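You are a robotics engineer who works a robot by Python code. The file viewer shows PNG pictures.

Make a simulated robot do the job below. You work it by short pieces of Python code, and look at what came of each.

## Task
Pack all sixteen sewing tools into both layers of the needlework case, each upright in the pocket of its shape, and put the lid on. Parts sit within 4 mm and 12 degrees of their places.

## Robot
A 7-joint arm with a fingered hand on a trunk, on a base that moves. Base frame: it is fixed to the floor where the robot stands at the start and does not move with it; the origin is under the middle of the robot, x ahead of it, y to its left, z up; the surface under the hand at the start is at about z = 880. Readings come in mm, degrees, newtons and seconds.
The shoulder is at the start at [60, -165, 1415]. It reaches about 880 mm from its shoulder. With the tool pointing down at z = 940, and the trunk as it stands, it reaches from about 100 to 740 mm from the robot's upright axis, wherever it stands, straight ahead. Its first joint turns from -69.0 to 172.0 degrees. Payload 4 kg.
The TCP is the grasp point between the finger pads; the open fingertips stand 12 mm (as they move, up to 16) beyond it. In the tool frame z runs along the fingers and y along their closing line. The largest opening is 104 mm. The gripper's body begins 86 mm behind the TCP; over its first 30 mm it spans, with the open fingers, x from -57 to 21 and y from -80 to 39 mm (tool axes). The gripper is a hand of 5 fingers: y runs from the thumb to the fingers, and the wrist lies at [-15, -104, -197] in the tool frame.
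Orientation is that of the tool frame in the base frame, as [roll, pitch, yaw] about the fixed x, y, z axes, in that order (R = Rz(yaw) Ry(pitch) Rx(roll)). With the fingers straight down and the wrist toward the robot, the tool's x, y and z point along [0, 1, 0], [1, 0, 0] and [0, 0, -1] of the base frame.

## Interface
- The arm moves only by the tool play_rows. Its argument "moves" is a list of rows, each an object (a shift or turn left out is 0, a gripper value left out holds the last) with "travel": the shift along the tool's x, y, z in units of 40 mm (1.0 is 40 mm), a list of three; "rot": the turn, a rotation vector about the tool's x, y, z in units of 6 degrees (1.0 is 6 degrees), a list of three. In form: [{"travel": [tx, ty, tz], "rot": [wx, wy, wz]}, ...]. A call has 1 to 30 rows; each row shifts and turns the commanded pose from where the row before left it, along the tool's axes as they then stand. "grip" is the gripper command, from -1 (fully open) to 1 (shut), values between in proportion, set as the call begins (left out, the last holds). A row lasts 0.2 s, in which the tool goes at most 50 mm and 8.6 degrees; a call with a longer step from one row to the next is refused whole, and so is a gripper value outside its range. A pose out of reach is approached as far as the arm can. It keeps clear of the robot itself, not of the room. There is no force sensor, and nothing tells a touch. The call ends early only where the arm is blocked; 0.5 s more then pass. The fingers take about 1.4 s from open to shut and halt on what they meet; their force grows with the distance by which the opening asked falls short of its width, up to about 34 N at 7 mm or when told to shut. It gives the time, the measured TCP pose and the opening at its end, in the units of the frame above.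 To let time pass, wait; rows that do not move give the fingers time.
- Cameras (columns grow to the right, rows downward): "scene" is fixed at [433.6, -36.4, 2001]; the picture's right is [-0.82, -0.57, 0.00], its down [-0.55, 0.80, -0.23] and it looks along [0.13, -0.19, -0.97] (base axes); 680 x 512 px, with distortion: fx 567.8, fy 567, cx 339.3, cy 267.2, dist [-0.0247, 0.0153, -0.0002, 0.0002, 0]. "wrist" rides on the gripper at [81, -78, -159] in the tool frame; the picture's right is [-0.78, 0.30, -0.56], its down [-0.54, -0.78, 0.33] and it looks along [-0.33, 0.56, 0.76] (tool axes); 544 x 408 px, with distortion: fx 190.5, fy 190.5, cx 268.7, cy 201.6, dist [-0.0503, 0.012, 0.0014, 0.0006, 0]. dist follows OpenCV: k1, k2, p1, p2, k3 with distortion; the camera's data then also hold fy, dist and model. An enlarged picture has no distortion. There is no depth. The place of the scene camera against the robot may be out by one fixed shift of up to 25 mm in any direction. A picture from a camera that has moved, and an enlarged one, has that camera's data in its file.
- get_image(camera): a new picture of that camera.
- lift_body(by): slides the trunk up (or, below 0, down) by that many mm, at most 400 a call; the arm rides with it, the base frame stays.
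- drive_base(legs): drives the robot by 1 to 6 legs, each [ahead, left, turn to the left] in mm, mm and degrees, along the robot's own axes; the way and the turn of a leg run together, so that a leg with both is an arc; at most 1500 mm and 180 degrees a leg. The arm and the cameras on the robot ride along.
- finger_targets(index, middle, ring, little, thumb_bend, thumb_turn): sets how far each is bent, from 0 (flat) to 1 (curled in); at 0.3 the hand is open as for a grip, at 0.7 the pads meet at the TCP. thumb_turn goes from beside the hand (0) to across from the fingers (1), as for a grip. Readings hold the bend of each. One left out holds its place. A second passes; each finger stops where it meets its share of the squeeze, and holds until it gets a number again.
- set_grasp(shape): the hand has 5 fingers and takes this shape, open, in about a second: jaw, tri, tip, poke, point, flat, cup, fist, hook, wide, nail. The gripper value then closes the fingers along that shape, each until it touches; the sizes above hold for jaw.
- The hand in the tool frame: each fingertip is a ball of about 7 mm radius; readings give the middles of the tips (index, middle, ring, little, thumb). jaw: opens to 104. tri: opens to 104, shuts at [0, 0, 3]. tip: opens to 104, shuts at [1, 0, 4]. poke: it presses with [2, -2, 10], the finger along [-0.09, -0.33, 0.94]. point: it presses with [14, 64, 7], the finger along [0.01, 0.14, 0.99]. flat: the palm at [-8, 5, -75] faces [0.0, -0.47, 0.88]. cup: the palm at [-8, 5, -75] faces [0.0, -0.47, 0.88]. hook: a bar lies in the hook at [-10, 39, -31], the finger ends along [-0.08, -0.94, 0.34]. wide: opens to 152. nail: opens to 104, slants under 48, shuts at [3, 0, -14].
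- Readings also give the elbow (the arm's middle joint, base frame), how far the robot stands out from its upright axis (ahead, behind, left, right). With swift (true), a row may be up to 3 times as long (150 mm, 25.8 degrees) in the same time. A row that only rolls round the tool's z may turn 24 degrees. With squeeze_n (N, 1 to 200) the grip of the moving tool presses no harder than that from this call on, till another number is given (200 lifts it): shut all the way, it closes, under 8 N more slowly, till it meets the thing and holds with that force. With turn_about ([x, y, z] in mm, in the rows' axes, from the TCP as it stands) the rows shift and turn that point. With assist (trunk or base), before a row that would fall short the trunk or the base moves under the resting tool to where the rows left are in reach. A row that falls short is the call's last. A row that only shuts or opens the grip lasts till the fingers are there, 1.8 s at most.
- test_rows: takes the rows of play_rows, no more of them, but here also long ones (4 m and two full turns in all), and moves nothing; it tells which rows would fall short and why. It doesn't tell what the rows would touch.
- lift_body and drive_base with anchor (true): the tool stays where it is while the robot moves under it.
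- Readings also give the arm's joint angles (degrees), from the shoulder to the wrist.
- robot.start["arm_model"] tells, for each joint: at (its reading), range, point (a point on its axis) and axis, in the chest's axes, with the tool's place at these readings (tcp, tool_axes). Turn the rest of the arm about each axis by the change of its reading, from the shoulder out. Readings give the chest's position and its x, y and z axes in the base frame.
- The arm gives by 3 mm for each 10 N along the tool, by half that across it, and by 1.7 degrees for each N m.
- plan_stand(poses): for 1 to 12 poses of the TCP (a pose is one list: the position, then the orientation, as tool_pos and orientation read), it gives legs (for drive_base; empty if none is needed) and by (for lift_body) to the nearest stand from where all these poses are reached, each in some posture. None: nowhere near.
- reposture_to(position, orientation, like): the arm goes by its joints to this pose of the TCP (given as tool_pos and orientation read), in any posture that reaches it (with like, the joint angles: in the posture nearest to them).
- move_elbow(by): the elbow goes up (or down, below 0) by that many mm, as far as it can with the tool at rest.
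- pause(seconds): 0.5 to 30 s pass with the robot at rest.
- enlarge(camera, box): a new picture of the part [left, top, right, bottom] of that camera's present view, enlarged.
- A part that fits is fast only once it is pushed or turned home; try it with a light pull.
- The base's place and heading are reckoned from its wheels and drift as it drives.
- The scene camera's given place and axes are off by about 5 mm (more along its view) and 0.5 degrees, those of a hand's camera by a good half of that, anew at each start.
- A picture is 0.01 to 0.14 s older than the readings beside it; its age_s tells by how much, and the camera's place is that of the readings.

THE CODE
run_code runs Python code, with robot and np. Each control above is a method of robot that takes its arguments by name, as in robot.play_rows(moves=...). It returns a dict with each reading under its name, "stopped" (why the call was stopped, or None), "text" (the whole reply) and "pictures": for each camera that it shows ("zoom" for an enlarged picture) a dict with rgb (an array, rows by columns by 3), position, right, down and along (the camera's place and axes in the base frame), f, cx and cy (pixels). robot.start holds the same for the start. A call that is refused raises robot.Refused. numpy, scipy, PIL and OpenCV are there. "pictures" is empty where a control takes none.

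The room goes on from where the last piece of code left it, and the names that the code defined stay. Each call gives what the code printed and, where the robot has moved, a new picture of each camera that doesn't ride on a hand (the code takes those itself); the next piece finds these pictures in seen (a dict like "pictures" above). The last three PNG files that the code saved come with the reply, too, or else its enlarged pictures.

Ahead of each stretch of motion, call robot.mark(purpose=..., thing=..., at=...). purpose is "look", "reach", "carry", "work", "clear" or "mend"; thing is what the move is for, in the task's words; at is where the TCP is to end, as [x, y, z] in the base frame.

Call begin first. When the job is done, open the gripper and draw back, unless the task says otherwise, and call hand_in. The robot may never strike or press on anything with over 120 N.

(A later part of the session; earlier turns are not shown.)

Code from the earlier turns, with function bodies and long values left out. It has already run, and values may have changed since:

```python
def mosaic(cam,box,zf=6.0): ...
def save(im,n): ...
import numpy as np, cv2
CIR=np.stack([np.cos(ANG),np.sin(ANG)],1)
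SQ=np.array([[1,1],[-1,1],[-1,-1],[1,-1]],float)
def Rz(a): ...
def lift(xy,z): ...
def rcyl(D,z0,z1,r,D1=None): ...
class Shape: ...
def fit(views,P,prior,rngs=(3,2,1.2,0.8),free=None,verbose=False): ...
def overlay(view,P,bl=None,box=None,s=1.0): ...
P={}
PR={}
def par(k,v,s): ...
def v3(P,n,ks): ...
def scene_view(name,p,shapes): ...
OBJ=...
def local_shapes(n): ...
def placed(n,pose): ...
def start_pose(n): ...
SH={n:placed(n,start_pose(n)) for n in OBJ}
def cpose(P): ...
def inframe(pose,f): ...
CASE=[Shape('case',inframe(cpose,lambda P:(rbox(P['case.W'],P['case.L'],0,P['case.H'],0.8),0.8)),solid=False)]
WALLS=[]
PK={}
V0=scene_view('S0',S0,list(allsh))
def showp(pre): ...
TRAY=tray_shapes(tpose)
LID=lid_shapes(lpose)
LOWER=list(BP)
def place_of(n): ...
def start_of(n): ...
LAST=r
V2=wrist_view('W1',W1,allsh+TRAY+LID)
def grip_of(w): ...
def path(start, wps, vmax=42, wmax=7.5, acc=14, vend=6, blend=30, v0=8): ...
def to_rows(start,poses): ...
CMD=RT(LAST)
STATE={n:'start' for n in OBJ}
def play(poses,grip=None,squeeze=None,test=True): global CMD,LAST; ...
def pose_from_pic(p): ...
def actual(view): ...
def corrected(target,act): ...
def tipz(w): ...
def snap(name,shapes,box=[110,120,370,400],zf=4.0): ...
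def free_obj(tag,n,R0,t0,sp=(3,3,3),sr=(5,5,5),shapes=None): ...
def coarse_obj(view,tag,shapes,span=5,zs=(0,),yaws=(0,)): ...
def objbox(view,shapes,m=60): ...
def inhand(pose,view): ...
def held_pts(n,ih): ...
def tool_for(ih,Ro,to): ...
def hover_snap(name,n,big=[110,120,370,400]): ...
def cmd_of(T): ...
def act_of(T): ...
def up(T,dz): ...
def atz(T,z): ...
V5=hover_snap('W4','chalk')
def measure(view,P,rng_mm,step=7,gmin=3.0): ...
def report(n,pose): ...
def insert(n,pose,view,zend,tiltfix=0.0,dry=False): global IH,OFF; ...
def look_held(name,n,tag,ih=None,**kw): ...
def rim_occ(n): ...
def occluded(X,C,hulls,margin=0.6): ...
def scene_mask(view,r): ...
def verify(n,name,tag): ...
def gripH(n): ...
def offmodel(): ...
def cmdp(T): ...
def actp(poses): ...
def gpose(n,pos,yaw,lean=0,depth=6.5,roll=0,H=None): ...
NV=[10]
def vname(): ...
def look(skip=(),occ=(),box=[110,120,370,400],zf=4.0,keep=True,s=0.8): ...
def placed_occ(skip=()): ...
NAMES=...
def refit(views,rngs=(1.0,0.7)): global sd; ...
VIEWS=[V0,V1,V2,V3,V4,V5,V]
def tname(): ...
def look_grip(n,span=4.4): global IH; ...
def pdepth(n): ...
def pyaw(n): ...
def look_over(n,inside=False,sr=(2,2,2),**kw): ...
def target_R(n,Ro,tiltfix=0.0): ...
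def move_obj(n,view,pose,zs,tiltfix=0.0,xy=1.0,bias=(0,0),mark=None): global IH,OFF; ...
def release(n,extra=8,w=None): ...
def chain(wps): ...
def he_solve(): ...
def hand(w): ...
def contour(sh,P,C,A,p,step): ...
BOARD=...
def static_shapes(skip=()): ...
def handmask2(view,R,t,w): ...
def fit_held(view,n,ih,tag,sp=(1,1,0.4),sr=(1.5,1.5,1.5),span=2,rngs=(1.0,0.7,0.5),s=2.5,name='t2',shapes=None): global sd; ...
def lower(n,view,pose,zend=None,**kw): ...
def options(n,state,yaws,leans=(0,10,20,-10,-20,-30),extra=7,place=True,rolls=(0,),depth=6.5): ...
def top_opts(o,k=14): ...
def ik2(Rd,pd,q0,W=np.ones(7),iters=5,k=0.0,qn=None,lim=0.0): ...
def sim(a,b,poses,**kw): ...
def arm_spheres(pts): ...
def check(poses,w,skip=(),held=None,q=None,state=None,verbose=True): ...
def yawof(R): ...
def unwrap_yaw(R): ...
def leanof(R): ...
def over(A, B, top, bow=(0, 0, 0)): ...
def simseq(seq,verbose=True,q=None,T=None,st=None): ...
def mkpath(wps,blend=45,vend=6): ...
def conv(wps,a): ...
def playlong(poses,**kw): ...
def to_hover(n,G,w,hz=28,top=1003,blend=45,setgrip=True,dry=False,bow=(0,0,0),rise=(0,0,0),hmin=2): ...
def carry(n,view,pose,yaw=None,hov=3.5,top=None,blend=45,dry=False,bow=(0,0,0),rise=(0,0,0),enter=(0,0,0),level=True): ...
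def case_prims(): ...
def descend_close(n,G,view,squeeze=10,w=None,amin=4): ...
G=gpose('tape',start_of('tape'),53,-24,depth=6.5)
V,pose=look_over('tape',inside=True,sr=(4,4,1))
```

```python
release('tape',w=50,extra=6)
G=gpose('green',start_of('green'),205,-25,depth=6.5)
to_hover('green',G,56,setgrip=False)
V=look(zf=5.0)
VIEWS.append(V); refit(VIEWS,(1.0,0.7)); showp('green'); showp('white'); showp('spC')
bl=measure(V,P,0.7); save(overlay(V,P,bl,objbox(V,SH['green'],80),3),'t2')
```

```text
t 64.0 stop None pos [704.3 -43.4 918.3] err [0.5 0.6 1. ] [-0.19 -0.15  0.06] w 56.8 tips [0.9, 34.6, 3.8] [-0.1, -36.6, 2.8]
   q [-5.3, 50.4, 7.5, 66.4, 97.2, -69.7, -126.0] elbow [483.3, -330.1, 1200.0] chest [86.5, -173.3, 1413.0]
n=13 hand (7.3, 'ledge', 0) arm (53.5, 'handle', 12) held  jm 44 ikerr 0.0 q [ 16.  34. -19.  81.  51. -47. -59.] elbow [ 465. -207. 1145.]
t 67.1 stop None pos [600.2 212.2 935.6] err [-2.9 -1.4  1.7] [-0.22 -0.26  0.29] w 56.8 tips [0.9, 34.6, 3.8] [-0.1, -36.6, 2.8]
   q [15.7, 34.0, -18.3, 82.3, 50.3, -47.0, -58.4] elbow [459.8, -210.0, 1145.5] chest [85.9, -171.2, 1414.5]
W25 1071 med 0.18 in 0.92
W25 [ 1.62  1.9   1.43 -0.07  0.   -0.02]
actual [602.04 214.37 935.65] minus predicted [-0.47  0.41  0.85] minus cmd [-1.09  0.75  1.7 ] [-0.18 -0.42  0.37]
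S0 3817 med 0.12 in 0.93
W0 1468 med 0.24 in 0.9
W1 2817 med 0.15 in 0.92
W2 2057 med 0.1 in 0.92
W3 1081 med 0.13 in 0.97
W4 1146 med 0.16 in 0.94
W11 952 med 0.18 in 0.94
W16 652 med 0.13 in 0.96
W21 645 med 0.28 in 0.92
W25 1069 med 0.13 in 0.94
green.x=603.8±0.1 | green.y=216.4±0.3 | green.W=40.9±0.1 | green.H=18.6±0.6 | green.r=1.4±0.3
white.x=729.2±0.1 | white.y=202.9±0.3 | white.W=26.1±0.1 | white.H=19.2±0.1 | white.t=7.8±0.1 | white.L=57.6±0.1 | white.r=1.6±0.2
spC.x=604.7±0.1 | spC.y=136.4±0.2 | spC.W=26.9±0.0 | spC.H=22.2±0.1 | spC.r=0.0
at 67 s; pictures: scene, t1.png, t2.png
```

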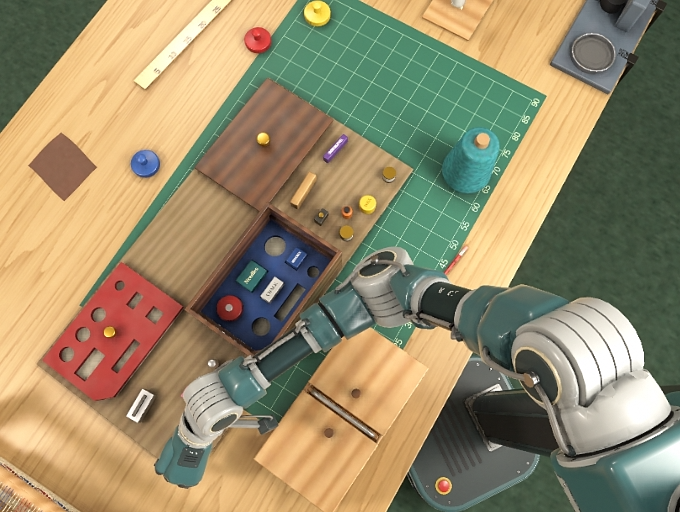

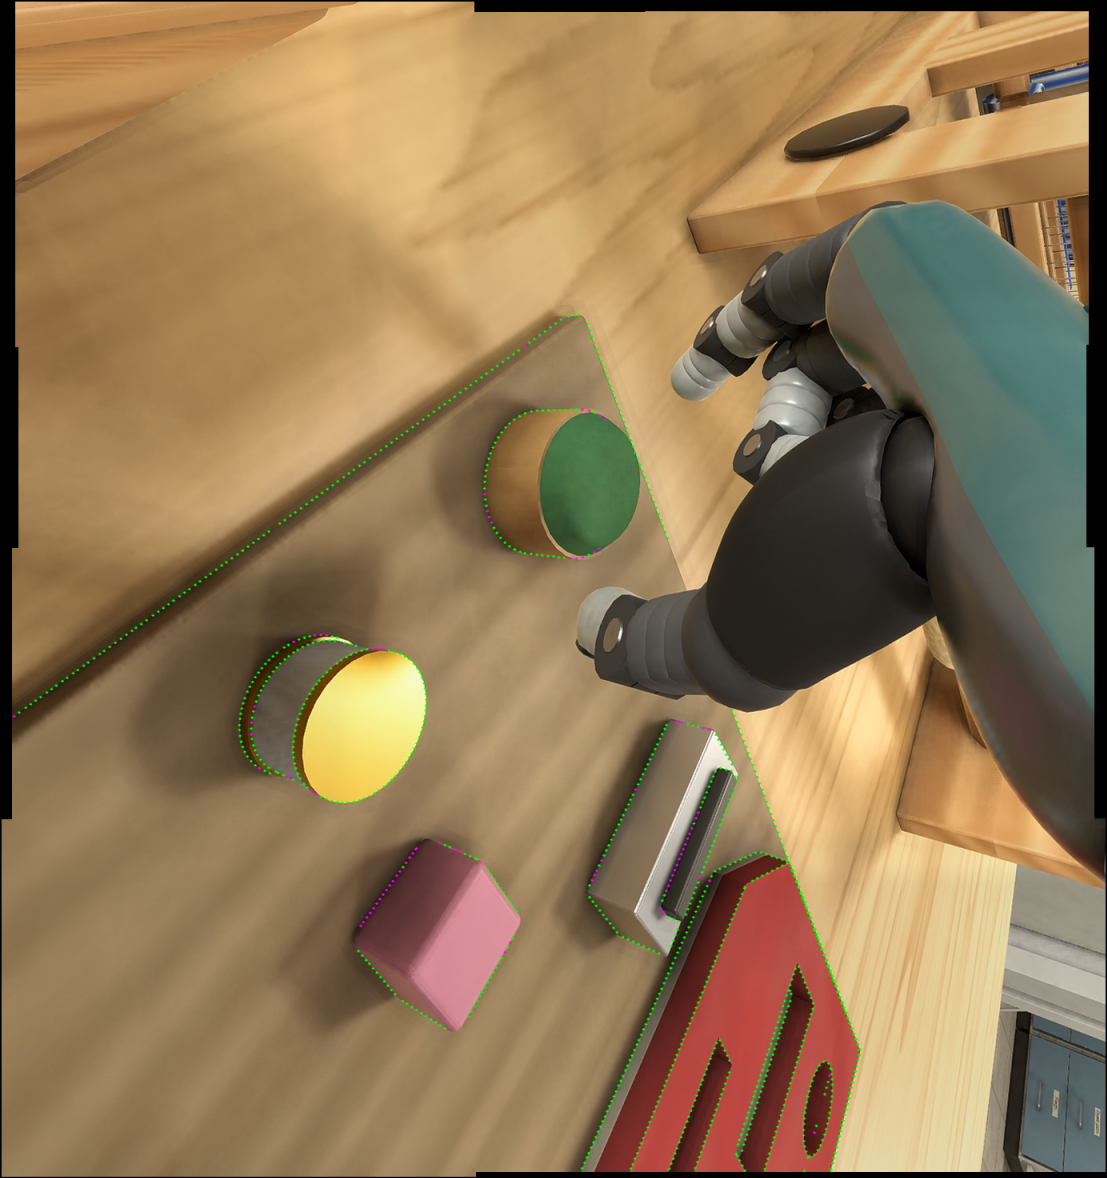

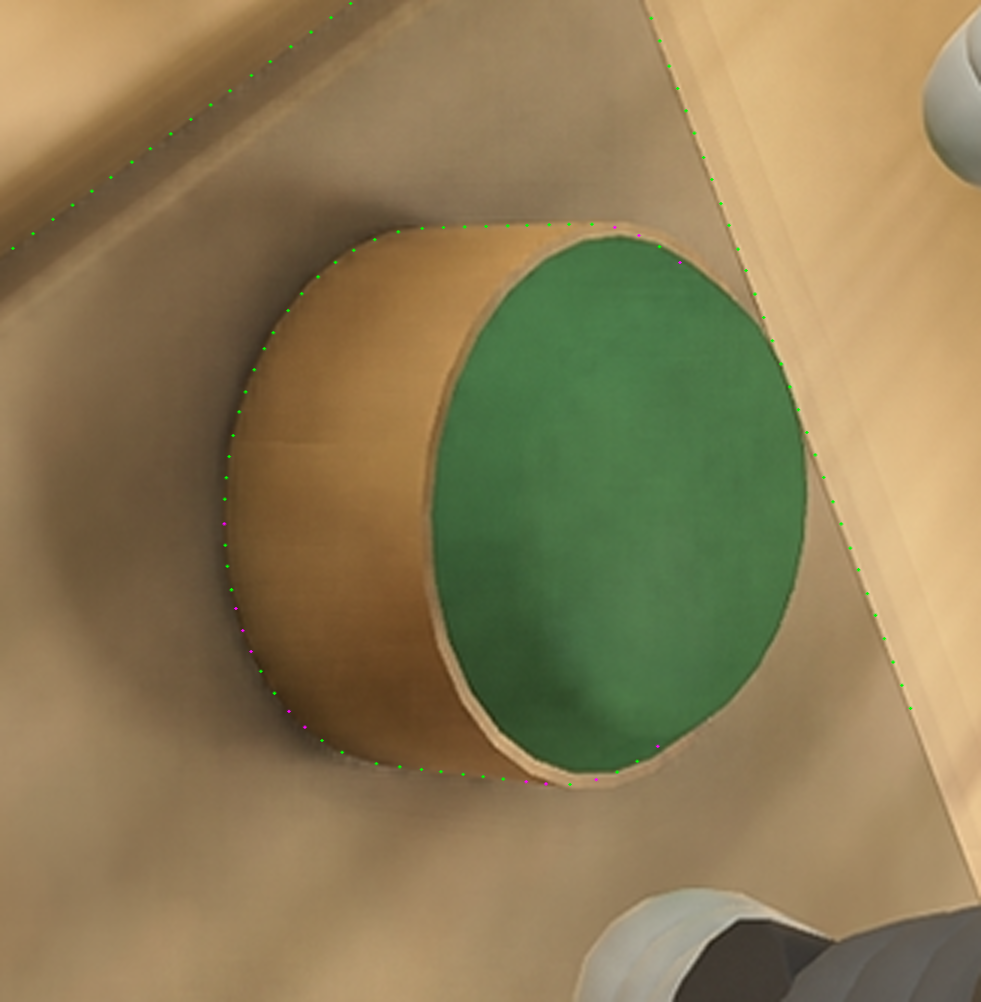

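```python
_ls=local_shapes
par('dome.W',38.5,1); par('dome.W1',28,4); par('dome.h',2.5,1.5); P['green.H']=20.8; PR['green.H']=(20.8,1.5); P['green.r']=0.6; PR['green.r']=(0.6,0.4)
def local_shapes(n):
    L=_ls(n)
    if n=='green': L.append(('dome',lambda P:(rcyl(P['dome.W'],P['green.H'],P['green.H']+P['dome.h'],0,P['dome.W1']),0),True))
    return L
old=SH['green']; SH['green']=placed('green',start_pose('green'))
for v in VIEWS:
    if any(s is old[0] for s in v['shapes']): v['shapes']=[s for s in v['shapes'] if s is not old[0]]+SH['green']
vs=[dict(v,shapes=SH['green'],step=3) for v in (V0,V2,V)]
bl,sd=fit(vs,P,PR,rngs=(1.2,0.8,0.5),free=lambda k:k.startswith(('green.','dome.')),verbose=True); showp('green'); showp('dome')
save(overlay(vs[-1],P,bl,objbox(V,SH['green'],40),3),'t3')
def gripH(n): return P[n+'.H']
G=gpose('green',start_of('green'),205,-25,depth=6.8)
descend_close('green',G,V)
V,pose=look_grip('green')
carry('green',V,pose,yaw=144,dry=True)
```

```text
S0 261 med 0.19 in 0.98
W1 133 med 0.44 in 0.89
W25 204 med 0.18 in 0.93
green.x=603.9±0.0 | green.y=216.7±0.0 | green.W=41.0±0.1 | green.H=19.9±0.1 | green.r=0.9±0.2
dome.W=39.0±0.1 | dome.W1=28.0±4.0 | dome.h=2.5±1.5
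n=3 hand (6.5, 'board', 2) arm (37.0, 'handle', 2) held  jm 55 ikerr 0.0 q [ 16.  32. -19.  76.  53. -43. -63.] elbow [ 457. -201. 1140.]
t 68.1 stop None pos [602.1 213.5 906.9] err [-1.6  0.   1.5] [ 0.16 -0.27  0.03] w 56.8 tips [0.9, 34.6, 3.8] [-0.1, -36.6, 2.8]
   q [15.8, 32.4, -19.1, 77.0, 52.0, -42.9, -62.1] elbow [456.5, -201.0, 1137.5] chest [86.0, -171.2, 1414.5]
t 69.4 stop None pos [602.  213.3 906.8] err [-1.7 -0.2  1.4] [ 0.16 -0.27 -0.07] w 36.7 tips [0.2, 23.5, 3.9] [-0.2, -28.2, 2.9]
   q [15.8, 32.4, -19.1, 77.1, 51.9, -42.9, -62.0] elbow [456.5, -201.0, 1137.5] chest [86.0, -171.1, 1414.5]
W26 905 med 0.2 in 0.88
W26 [ 2.39  2.96  0.04 -0.04 -0.06 -0.06]
actual [603.62 214.57 906.74] minus predicted [ 0.92  0.5  -0.27] minus cmd [-0.08  1.11  1.32] [ 0.14 -0.42  0.08]
coarse [ 5.78  0.8  -1.6   0.    0.  ]
W26 185 med 0.36 in 0.78
c24.x=0.4±0.3 | c24.y=-1.4±0.5 | c24.z=0.5±0.5 | c24.a=1.8±0.3 | c24.b=-2.1±0.3 | c24.c=-0.5±2.8
in hand: bottom [ 7.7  0.4 19.7] centre at pad height [2.3 0.3 6.9] tilt [ 1.8 -2.1] dz 0.5
n=20 hand (8.8, 'wall', 19) arm (45.4, 'handle', 0) held (16.6, 'hooks', 18) jm 28 ikerr 0.0 q [-35.  31.  34.  99.  32. -41. -19.] elbow [ 342. -422. 1173.]
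every row is in reach
at 69 s; pictures: scene, t3.png, t1.png, t2.png
```

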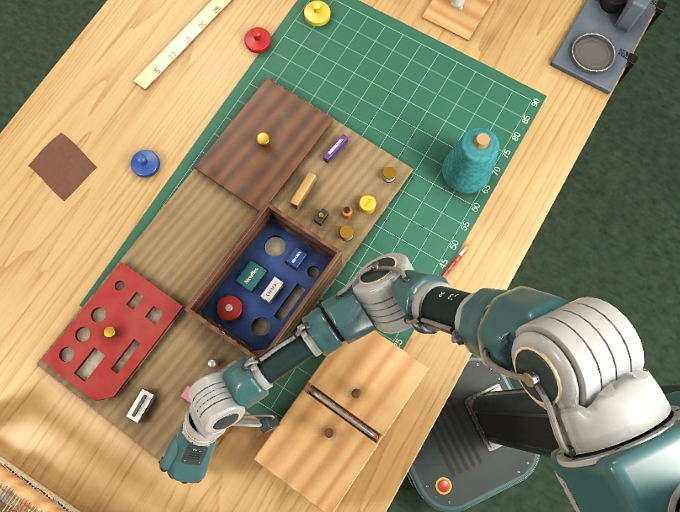

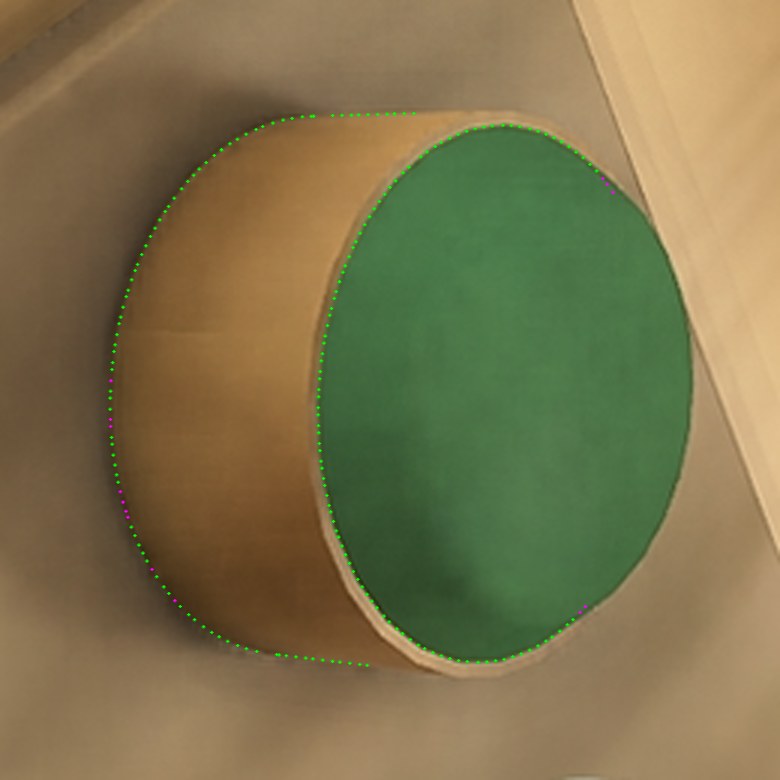

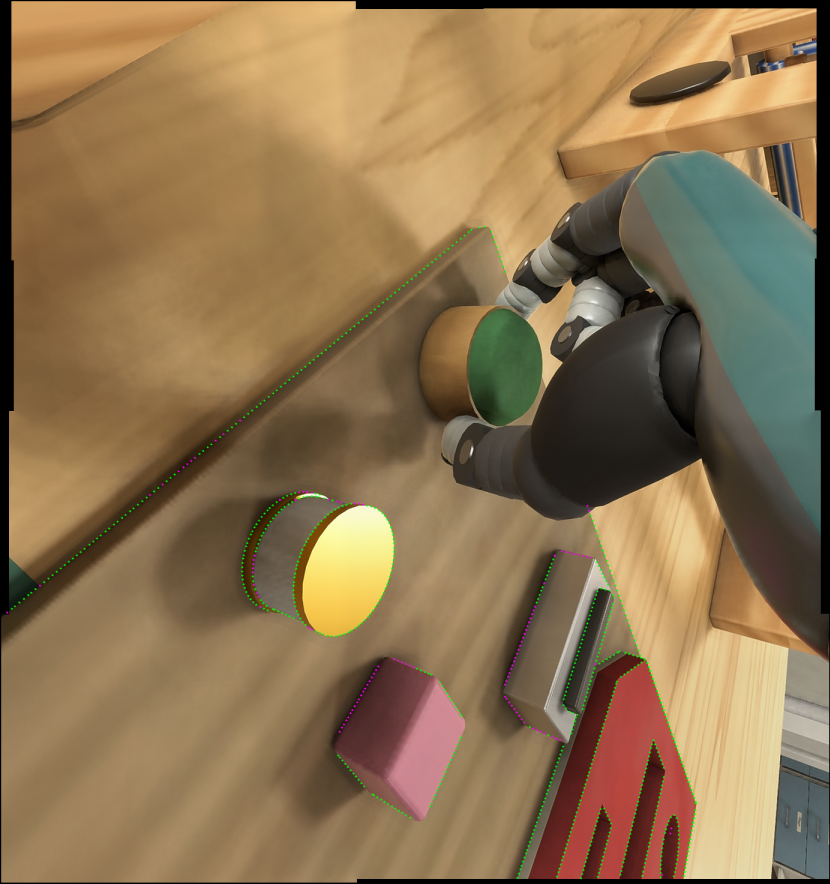

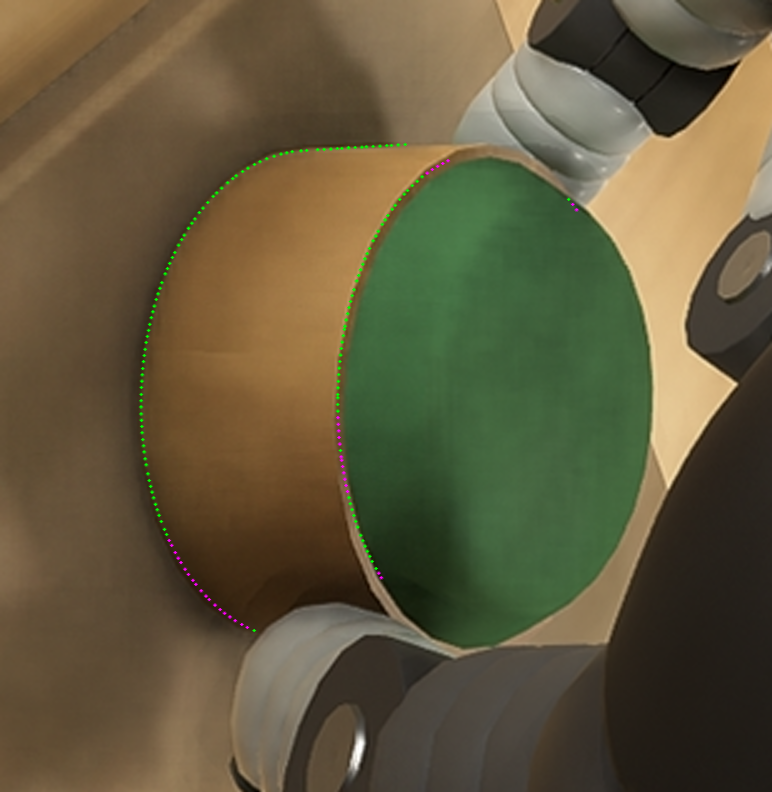

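```python
Vh=VIEWS[-1]
par('dome.W2',14,4); par('dome.h2',6,2); P['dome.h']=3.5; PR['dome.h']=(3.5,1.5); P['dome.W1']=30
def local_shapes(n):
    L=_ls(n)
    if n=='green': L.append(('dome',lambda P:(np.r_[rcyl(P['dome.W'],P['green.H'],P['green.H']+P['dome.h'],0,P['dome.W1']),lift(CIR*P['dome.W2']/2,P['green.H']+P['dome.h2'])],0),True))
    return L
old=SH['green']; SH['green']=placed('green',start_pose('green'))
for v in VIEWS:
    if any(s is old[0] for s in v['shapes']): v['shapes']=[s for s in v['shapes'] if s not in old]+SH['green']
vs=[dict(v,shapes=SH['green'],step=3) for v in (V0,V2,Vh)]
bl,sd=fit(vs,P,PR,rngs=(2,1.2,0.8,0.5),free=lambda k:k in('dome.h','dome.W1','dome.W2','dome.h2'),verbose=True); showp('dome')
save(overlay(vs[-1],P,bl,objbox(Vh,SH['green'],40),3),'t3')
Ra,ta=actual(V); R0_,t0_=start_pose('green')(P); ih=(Ra.T@R0_,Ra.T@(t0_-ta))
pose,shp=fit_held(V,'green',ih,tname(),sp=(3,3,0.3),sr=(0.5,0.5,0.1),span=3,rngs=(0.6,0.5,0.4))
IH=inhand(pose,V); print(IH[1])
```

```text
S0 268 med 0.18 in 0.98
W1 135 med 0.45 in 0.9
W25 209 med 0.18 in 0.94
dome.W=39.0 | dome.W1=28.0±4.0 | dome.h=3.5±1.5 | dome.W2=14.0±4.0 | dome.h2=6.0±2.0
coarse [ 5.74  0.6  -1.4   0.    0.  ]
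W26 185 med 0.21 in 0.97
c25.x=0.6±0.2 | c25.y=-1.5±0.2 | c25.z=0.0±0.3 | c25.a=0.7±0.2 | c25.b=0.3±0.2 | c25.c=0.0±0.1
[ 8.18524942  0.21002504 19.98516145]
at 69 s; pictures: t3.png, t2.png
```

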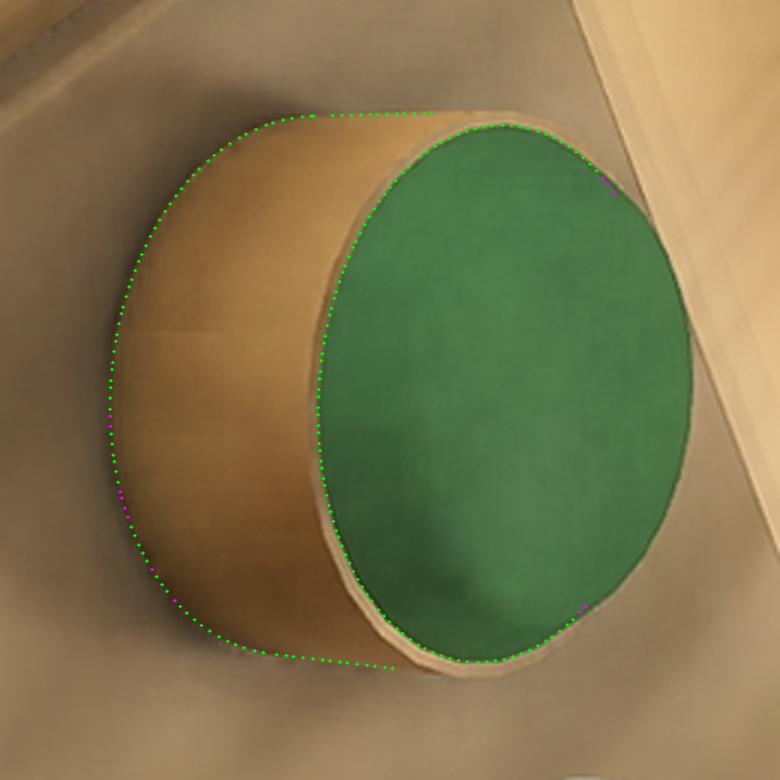

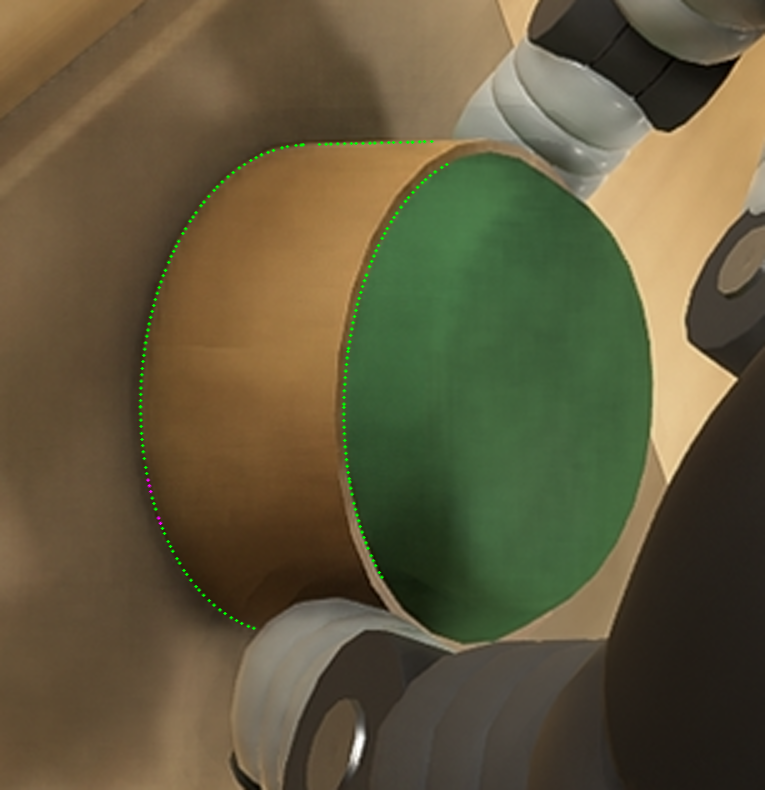

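```python
def look_over(n,inside=False,sr=(1.5,1.5,1.5),rngs=(0.9,0.6,0.45),sp=None,**kw):
    Ra,ta=actp([CMD])[0]; v=look([n],occ=placed(n,lambda P,R=Ra@IH[0],t=Ra@IH[1]+ta:(R,t)),zf=5.0,s=0.6,keep=not inside); v['occ']=placed_occ()
    v['hocc']=(rim_occ(n) if inside else [])+WALLS+placed_occ()
    pose,shp=fit_held(v,n,IH,tname(),sp=sp or (1.5,1.5,0.4 if not inside else 1.0),sr=sr,span=2.4,rngs=rngs,**kw); report(n,pose)
    return v,pose
carry('green',V,pose,yaw=144)
V,pose=look_over('green')
```

```text
n=20 hand (9.0, 'ledge', 19) arm (45.4, 'handle', 0) held (16.6, 'hooks', 18) jm 28 ikerr 0.0 q [-35.  30.  33. 100.  28. -40. -18.] elbow [ 333. -420. 1168.]
t 74.6 stop None pos [ 712.3 -195.   927.7] err [-0.4 -0.3  1.5] [ 0.16 -0.24  0.4 ] w 35.9 tips [0.2, 23.5, 3.9] [-0.3, -27.1, 3.6]
   q [-34.1, 28.4, 34.1, 100.7, 27.1, -41.1, -19.4] elbow [328.5, -414.7, 1162.5] chest [84.9, -174.2, 1413.9]
W27 609 med 0.46 in 0.73
W27 [-0.25 -1.    0.23 -0.27  0.16 -0.06]
actual [ 710.06 -194.23  927.69] minus predicted [ 0.17 -0.57  0.55] minus cmd [-2.64  0.43  1.5 ] [-0.12 -0.13  0.38]
coarse [ 5.63 -0.4   0.4   0.    0.  ]
W27 192 med 0.19 in 0.94
c26.x=-0.6±0.3 | c26.y=0.6±0.1 | c26.z=0.2±0.3 | c26.a=-0.2±0.2 | c26.b=0.4±0.3 | c26.c=-0.0±1.4
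green bottom - pocket floor [-0.47 -0.03 15.23] tilt [ 0.3 -0.3] yaw -
at 75 s; pictures: scene, t1.png, t2.png
```

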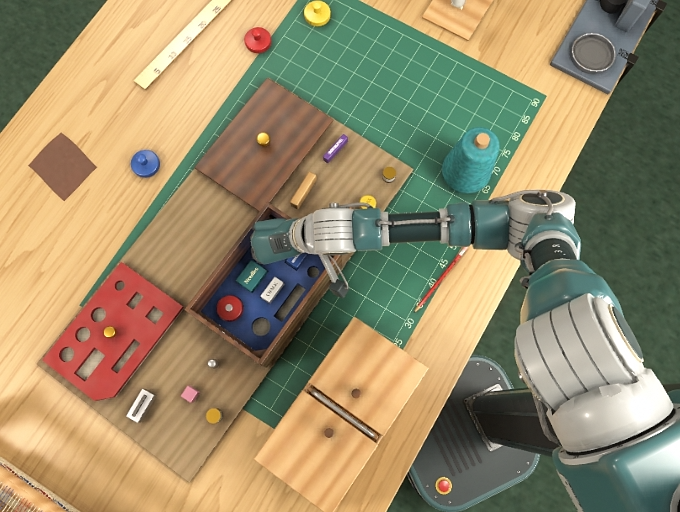

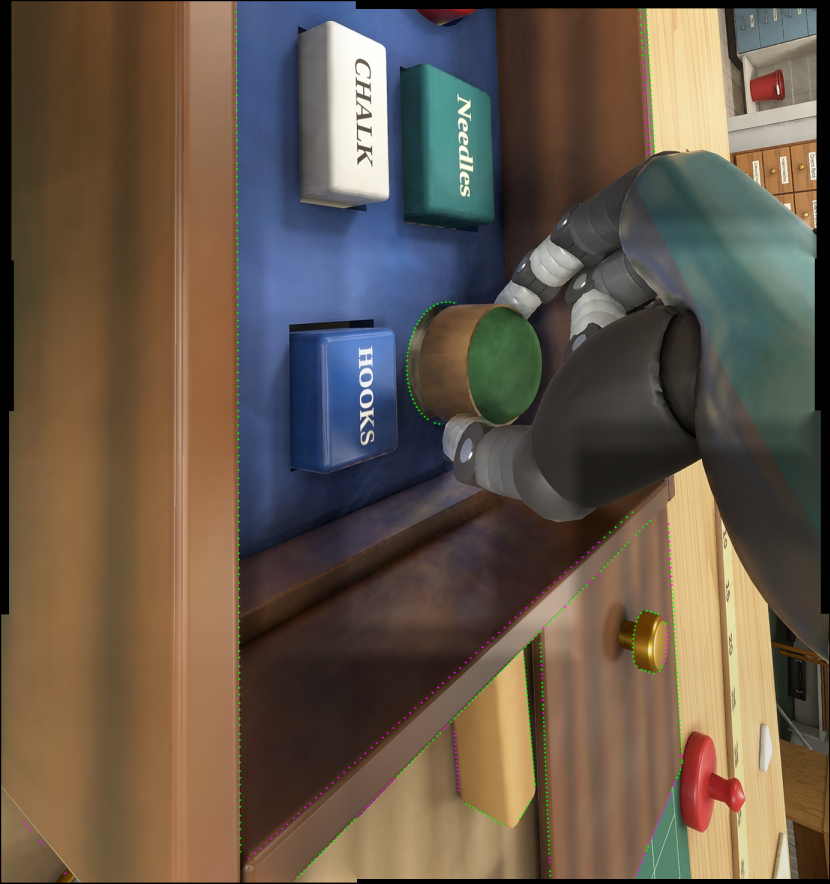

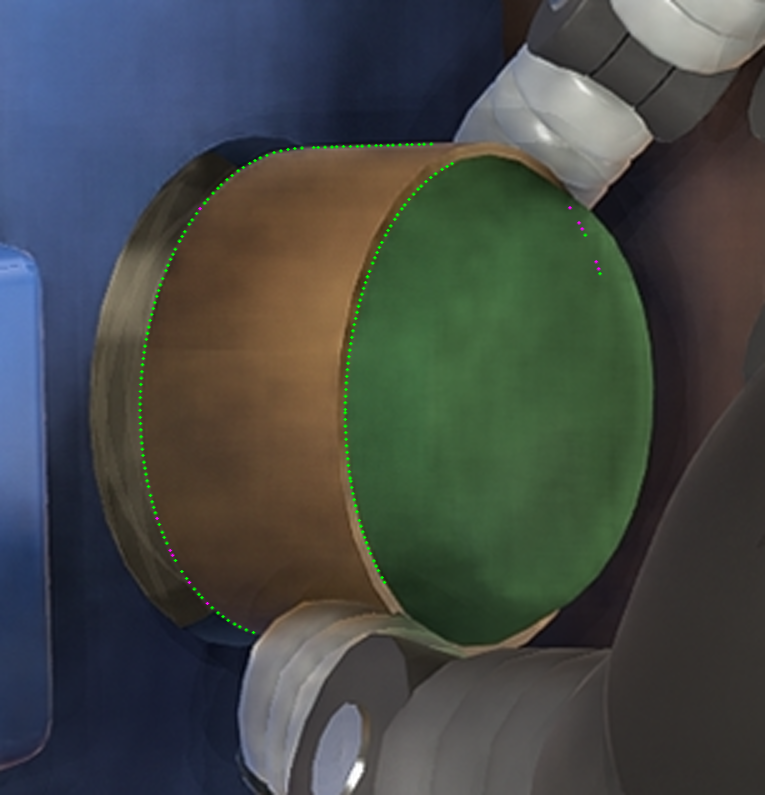

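```python
PL={}; PLP={}
def mk_placed(n):
    tag='q'+n; R0_=Rz(pyaw(n))
    for k in 'xy': par(tag+'.'+k,0,1.0)
    par(tag+'.t',0,2.5); par(tag+'.z',0,0.01)
    pose=lambda P,n=n:(Rz(pyaw(n)+P[tag+'.t']),place_of(n)+v3(P,tag,'xyz'))
    PLP[n]=pose; PL[n]=placed(n,pose); ro=rim_occ(n)
    top=place_of(n)[2]+pdepth(n)
    for s in PL[n]: s.keep=lambda P,X,C,c,top=top:X[:,2]>top+1.0
def placed_occ(skip=()): return []
par('in.W',160.3,1); par('in.L',228.3,2); par('in.z',39,2)
INNER=[Shape('bluerim',inframe(cpose,lambda P:(lift(SQ*[P['in.W']/2,P['in.L']/2],P['blue.z']),0)),solid=False,w=0.6)]
INNER[0].keep=lambda P,X,C,c:~((X[:,0]<620)&(X[:,1]>-30))
def static_shapes(skip=()):
    out=CASE+WALLS+BOARD
    for n in OBJ:
        if n in skip: continue
        if STATE[n]=='start': out=out+SH[n]
        elif STATE[n]=='placed' and (STATE['tray']!='placed')==(n in LOWER):
            if n not in PL: mk_placed(n)
            out=out+PL[n]
    if STATE['tray']!='placed': out=out+INNER+[s for n in PK for s in (PK[n] if STATE[n]!='placed' else PK[n][:1])]
    else: out=out+tray_in_shapes()
    if STATE['tray']=='start' and 'tray' not in skip: out=out+TRAY
    if STATE['lid']=='start' and 'lid' not in skip: out=out+LID
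    return out
def scene_look(box=[180,195,350,375],skip=()):
    S=mosaic('scene',box); v=scene_view('S%d'%NV[0],S,static_shapes(skip)); v['mask']=scene_mask(v,LAST); return v
SV=scene_look(); V['shapes']=static_shapes(['green']); V['occ']=shp
for v in (V0,V2,V5): v['shapes']=v['shapes']+INNER
bl,sd=fit([SV,V0,V2,V5],P,PR,rngs=(1.6,1.0,0.6),free=lambda k:k.startswith(('q','in.')),verbose=True); showp('in')
for n in PL: showp('q'+n)
bl,sd=fit([SV,V],P,PR,rngs=(1.2,0.8,0.6),free=lambda k:k.startswith(('q',V['name']+'.')),verbose=True); showp(V['name'])
for n in PL: showp('q'+n)
save(overlay(SV,P,bl),'t3'); save(overlay(V,P,bl,None,0.7),'t1')
V['occ']=[]; pose,shp=fit_held(V,'green',IH,tname(),sp=(1.5,1.5,0.3),sr=(1,1,1),span=2,rngs=(0.6,0.5,0.4)); report('green',pose)
```

```text
S27 1076 med 0.19 in 0.95
S0 3963 med 0.13 in 0.93
W1 2973 med 0.16 in 0.92
W4 1230 med 0.17 in 0.93
in.W=160.1±0.2 | in.L=229.0±0.1 | in.z=39.0
qhooks.x=0.0 | qhooks.y=0.0 | qhooks.t=0.0 | qhooks.z=0.0
qneedles.x=-0.5±0.1 | qneedles.y=1.1±0.1 | qneedles.t=-0.4±0.4 | qneedles.z=-0.0±0.0
qchalk.x=-0.6±0.1 | qchalk.y=0.2±0.2 | qchalk.t=-0.1±0.5 | qchalk.z=-0.0±0.0
qtape.x=0.1±0.1 | qtape.y=0.6±0.1 | qtape.t=0.1±2.4 | qtape.z=-0.0±0.0
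S27 1076 med 0.21 in 0.94
W27 1026 med 0.45 in 0.77
W27.x=-0.4±0.0 | W27.y=-0.9±0.1 | W27.z=0.4±0.0 | W27.a=-0.2±0.0 | W27.b=0.2±0.0 | W27.c=-0.0±0.0
qhooks.x=-0.9±0.1 | qhooks.y=0.4±0.1 | qhooks.t=0.0±0.5 | qhooks.z=-0.0±0.0
qneedles.x=-0.6±0.1 | qneedles.y=0.9±0.1 | qneedles.t=-0.2±0.3 | qneedles.z=-0.0±0.0
qchalk.x=-0.7±0.1 | qchalk.y=0.1±0.1 | qchalk.t=-0.2±0.3 | qchalk.z=-0.0±0.0
qtape.x=0.1±0.1 | qtape.y=0.6±0.1 | qtape.t=-0.2±2.4 | qtape.z=-0.0±0.0
coarse [ 5.63 -0.4   0.4   0.    0.  ]
W27 192 med 0.19 in 0.93
c27.x=-0.6±0.3 | c27.y=0.6±0.0 | c27.z=0.1±0.3 | c27.a=-0.1±0.2 | c27.b=0.5±0.2 | c27.c=-0.0±1.0
green bottom - pocket floor [-0.54  0.1  15.27] tilt [ 0.3 -0.2] yaw -
at 75 s; pictures: t3.png, t1.png, t2.png
```

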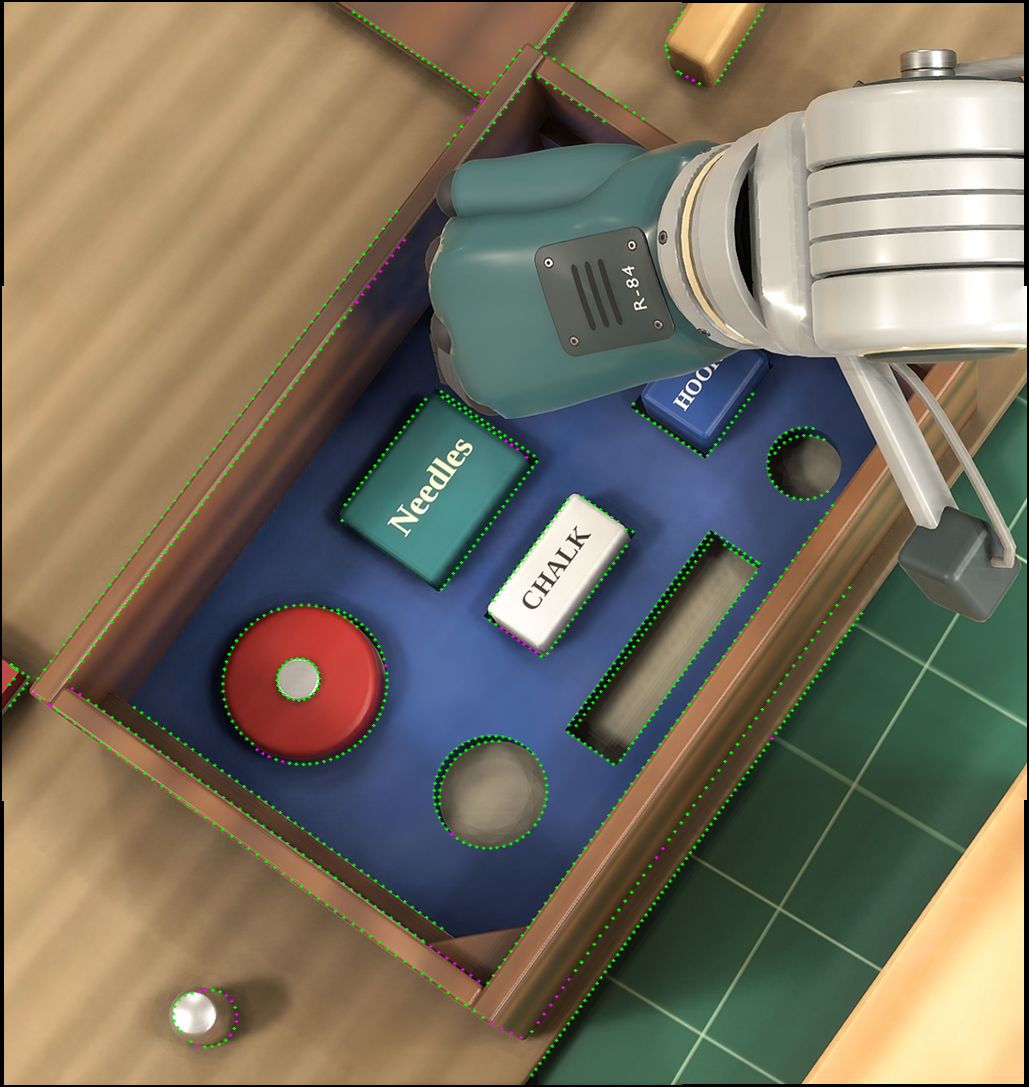

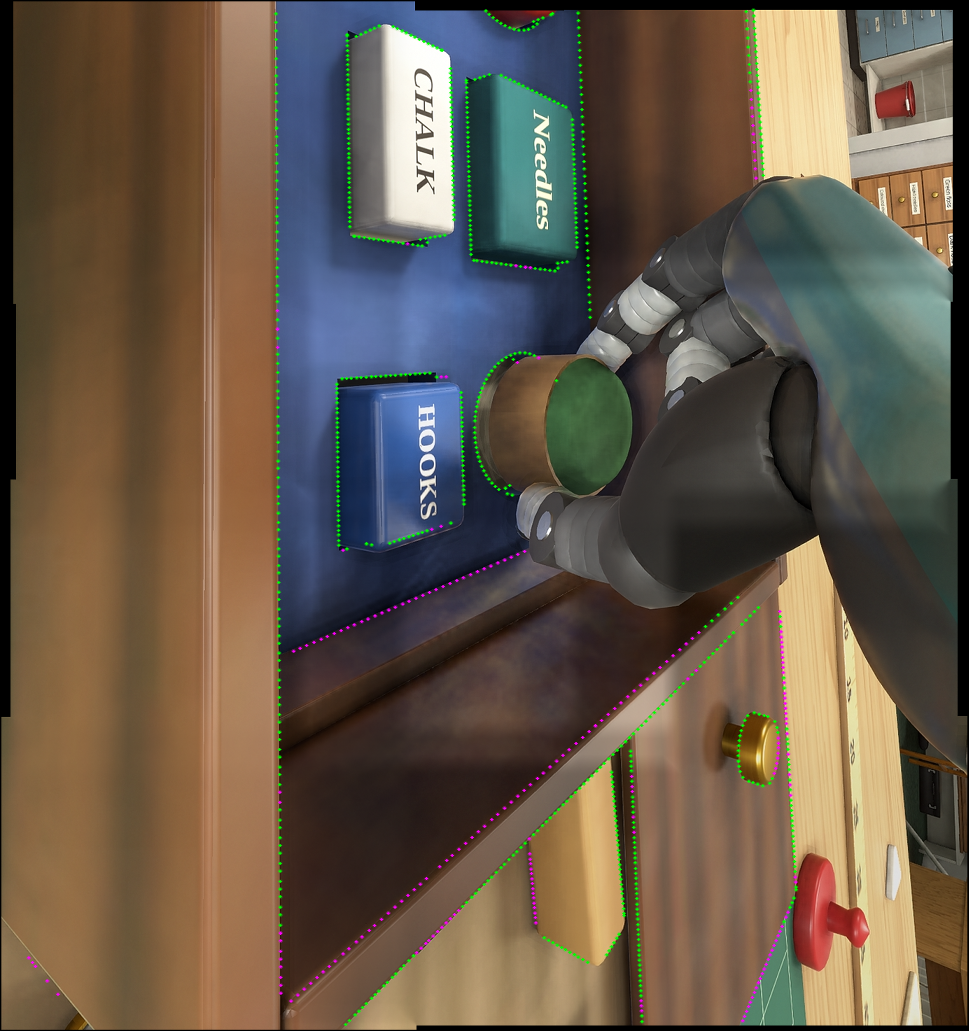

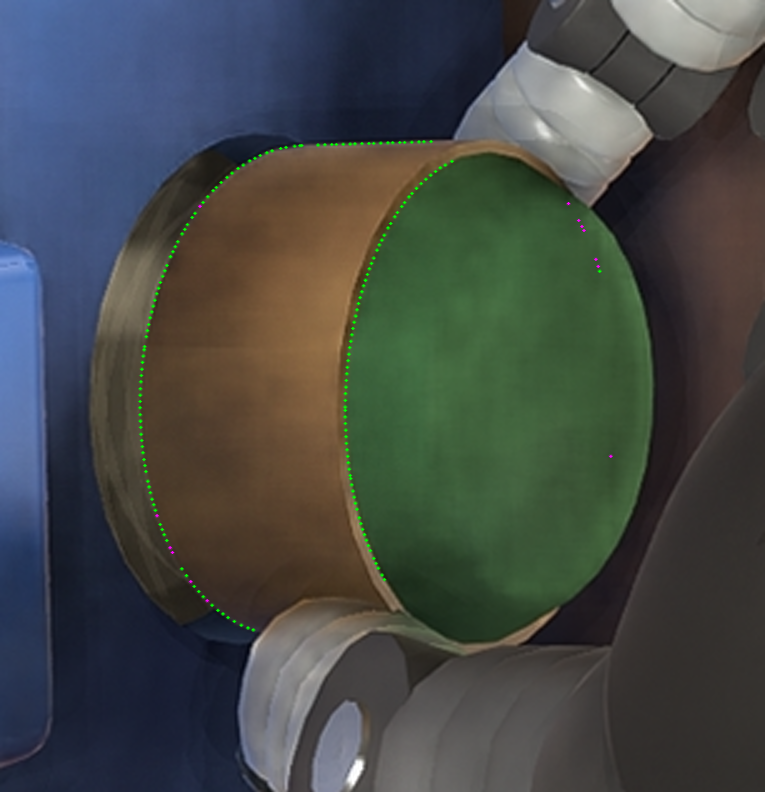

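```python
def offset(n,pose): return pose(P)[1]-place_of(n)
def settle(n,V,pose,tol=0.65,**kw):
    d=offset(n,pose); dep=pdepth(n)
    if np.linalg.norm(d[:2])>0.55 or d[2]>dep+3:
        move_obj(n,V,pose,[max(d[2]-1.2,dep+1.0) if d[2]>dep+1.5 else d[2],min(d[2],dep+1.3),min(d[2],dep+1.0)],**kw)
        V,pose=look_over(n,sr=(0.5,0.5,0.5),rngs=(0.6,0.5,0.4)); d=offset(n,pose)
    if np.linalg.norm(d[:2])>1.1: print('NOT inserted: offset too large'); return V,pose
    lower(n,V,pose,**kw)
    return look_over(n,inside=True,sr=(4,4,2))
V,pose=settle('green',V,pose)
```

```text
n=3 hand (9.2, 'ledge', 0) arm (92.1, 'wall', 2) held  jm 32 ikerr 0.0 q [-34.  29.  34. 100.  27. -41. -20.] elbow [ 330. -416. 1161.]
t 75.4 stop None pos [ 713.5 -195.6  924.4] err [ 0.3 -0.8  1.5] [ 0.16 -0.24  0.4 ] w 35.9 tips [0.2, 23.5, 3.9] [-0.3, -27.1, 3.6]
   q [-33.8, 28.4, 33.8, 99.9, 27.2, -40.5, -19.6] elbow [329.6, -416.0, 1160.1] chest [85.0, -174.2, 1413.9]
W28 1011 med 0.45 in 0.78
W28 [ 0.26 -0.47  0.71 -0.23  0.12 -0.18]
actual [ 711.51 -194.2   924.08] minus predicted [ 1.05 -0.06 -0.33] minus cmd [-1.72  0.55  1.2 ] [-0.11 -0.1   0.37]
coarse [ 5.16 -0.   -0.    0.    0.  ]
W28 195 med 0.15 in 0.92
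c28.x=-0.1±0.3 | c28.y=-0.0±0.1 | c28.z=0.1±0.3 | c28.a=0.0±0.2 | c28.b=0.0±0.2 | c28.c=0.0±0.5
green bottom - pocket floor [ 0.93 -0.   11.63] tilt [ 0.3 -0.2] yaw -
zs [11.3 10.2  7.7  5.3]
n=4 hand (7.0, 'wall', 3) arm (85.4, 'wall', 3) held  jm 32 ikerr 0.0 q [-33.  28.  33.  99.  27. -40. -20.] elbow [ 330. -414. 1159.]
t 76.4 stop None pos [ 711.2 -194.   917.9] err [-1.1  0.8  1.4] [ 0.16 -0.24  0.4 ] w 35.9 tips [0.2, 23.5, 3.9] [-0.3, -27.1, 3.6]
   q [-33.5, 28.1, 33.3, 99.1, 26.7, -39.8, -19.7] elbow [329.4, -413.7, 1162.8] chest [84.9, -174.2, 1413.9]
W29 954 med 0.49 in 0.75
W29 [ 1.02  1.11  0.63 -0.2   0.21 -0.11]
actual [ 710.23 -193.94  918.73] minus predicted [0.2  0.22 0.82] minus cmd [-2.08  0.81  2.2 ] [-0.15 -0.03  0.35]
coarse [ 5.56 -0.   -0.    0.    0.  ]
W29 113 med 0.13 in 0.92
c29.x=0.1±0.9 | c29.y=0.0±0.1 | c29.z=-0.0±0.6 | c29.a=0.0±0.3 | c29.b=-0.1±0.4 | c29.c=0.1±1.9
green bottom - pocket floor [-0.26  0.29  6.26] tilt [ 0.3 -0.3] yaw -
at 76 s; pictures: scene, t1.png, t2.png
```

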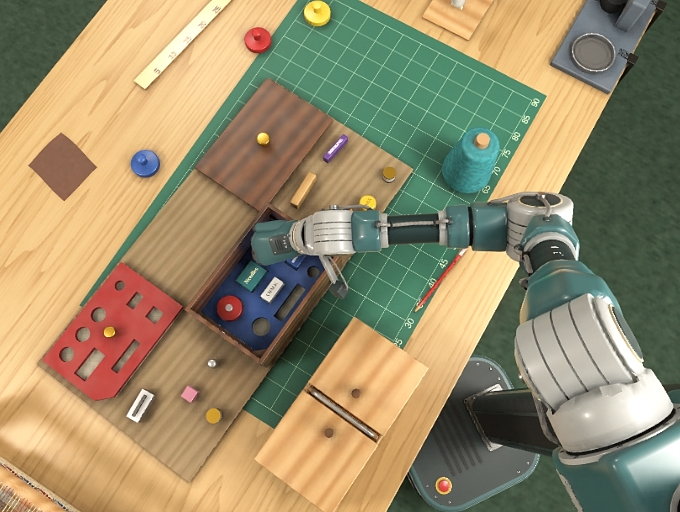

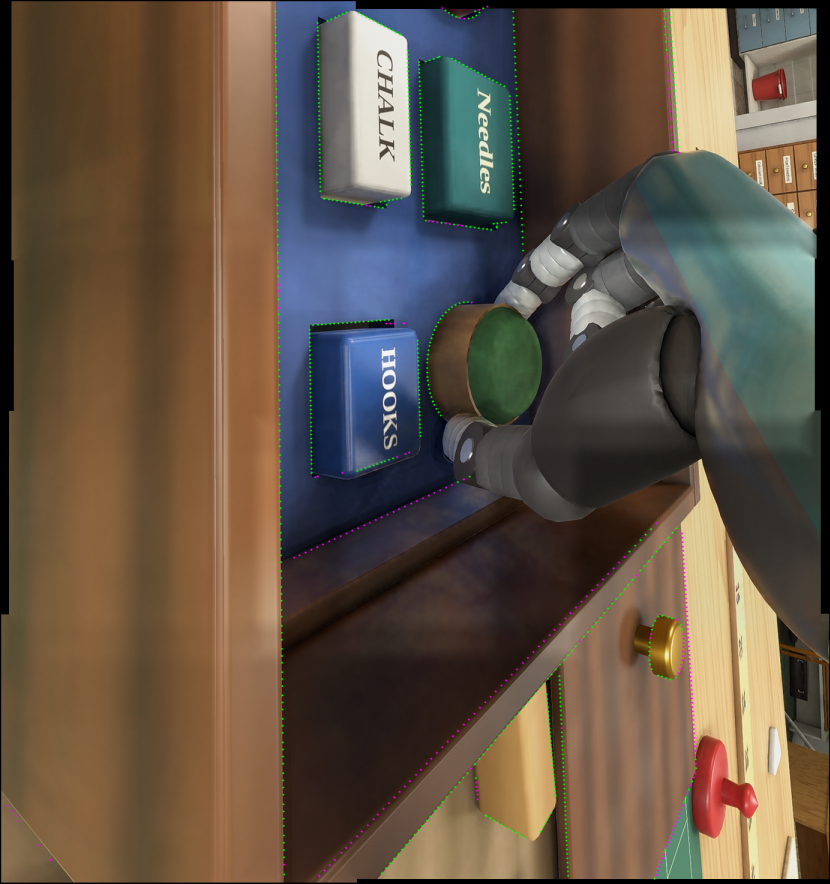

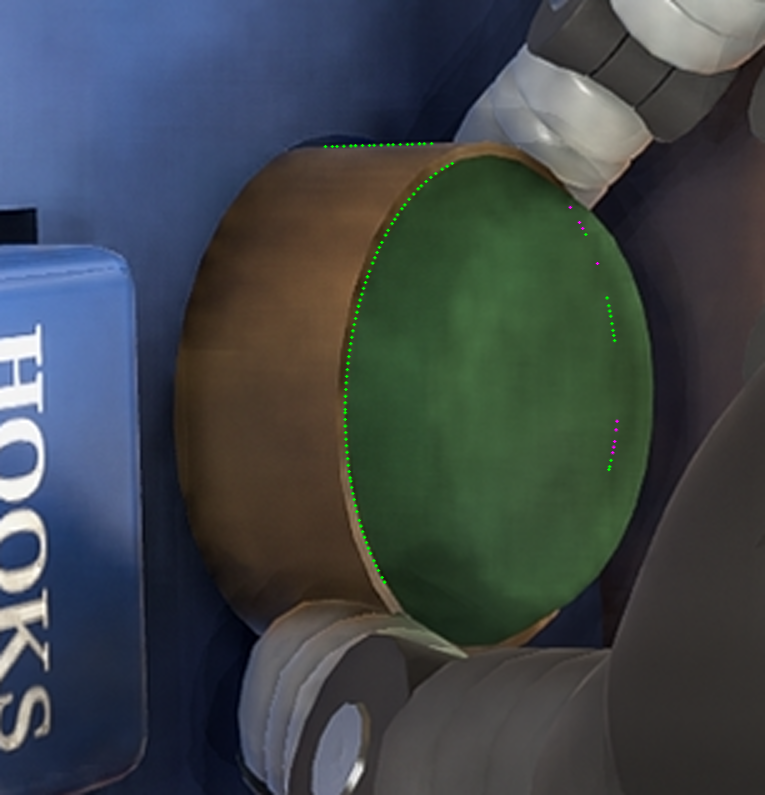

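```python
def rise(z,shift=(0,0,0),R=None):
    a=actp([CMD])[0]; T=(CMD[0] if R is None else R,CMD[1]+[0,0,z-a[1][2]]+np.array(shift))
    wps=[T] if not np.any(shift) else [(CMD[0],CMD[1]+[0,0,(z-a[1][2])*0.75]),T]
    poses=path(CMD,wps,vend=20,blend=25); res=check(actp(poses),LAST['gripper_width']); assert res[0][0]>1
    play(poses)
def from_top(n,G,w,hz=28,top=1003,blend=45,dry=False,hmin=2):
    a=actp([CMD])[0]; wps=over(a,up(G,hz),top)[1:]; poses=mkpath([cmdp(x[:2])+tuple(x[2:]) for x in wps],blend)
    res=check(actp(poses),w)
    if dry: print(robot.test_rows(moves=to_rows(CMD,poses[:30]))['text'].split('fingertips')[0][:500]); return poses
    assert res[0][0]>hmin and res[1][0]>8
    robot.mark(purpose='reach',thing=NAMES[n],at=G[1].round().tolist())
    playlong(poses,grip=grip_of(w))
G=gpose('bar',start_of('bar'),180+P['bar.t'],6,depth=7.5); Gp=gpose('bar',place_of('bar'),180.7,6,depth=7.5)
chain([atz(CMD,1000),atz(G,1000),G,atz(G,1018),atz(Gp,1018),Gp])
release('green',w=41,extra=6)
rise(1000)
_=from_top('bar',G,92,top=1000,dry=True)
```

```text
every row is in reach

t 77.9 stop None pos [ 711.6 -194.5  918.4] err [-0.7  0.3  1.9] [ 0.16 -0.24  0.4 ] w 48.6 tips [1.0, 30.0, 3.8] [0.0, -33.2, 2.7]
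   q [-33.5, 28.1, 33.3, 99.1, 26.7, -39.7, -19.8] elbow [326.5, -414.0, 1158.4] chest [84.6, -174.3, 1413.9]
n=4 hand (5.2, 'ledge', 0) arm (97.8, 'wall', 0) held  jm 28 ikerr 0.0 q [-38.  32.  41. 110.  32. -51. -17.] elbow [ 339. -437. 1183.]
t 79.2 stop None pos [ 712.4 -197.1  999.7] err [ 0.1 -2.3  1.1] [ 0.08 -0.05  0.42] w 47.0 tips [0.4, 30.5, 3.9] [0.4, -31.5, 3.4]
   q [-37.8, 31.0, 41.0, 110.7, 31.4, -50.8, -17.9] elbow [335.7, -434.4, 1180.5] chest [84.8, -174.4, 1414.4]
n=11 hand (11.9, 'wall', 7) arm (159.4, 'cone', 0) held  jm 14 ikerr 0.0 q [ -23.   60.   27.   36.  108.  -83. -106.] elbow [ 490. -389. 1257.]
every row is in reach
at 79 s; pictures: scene
```

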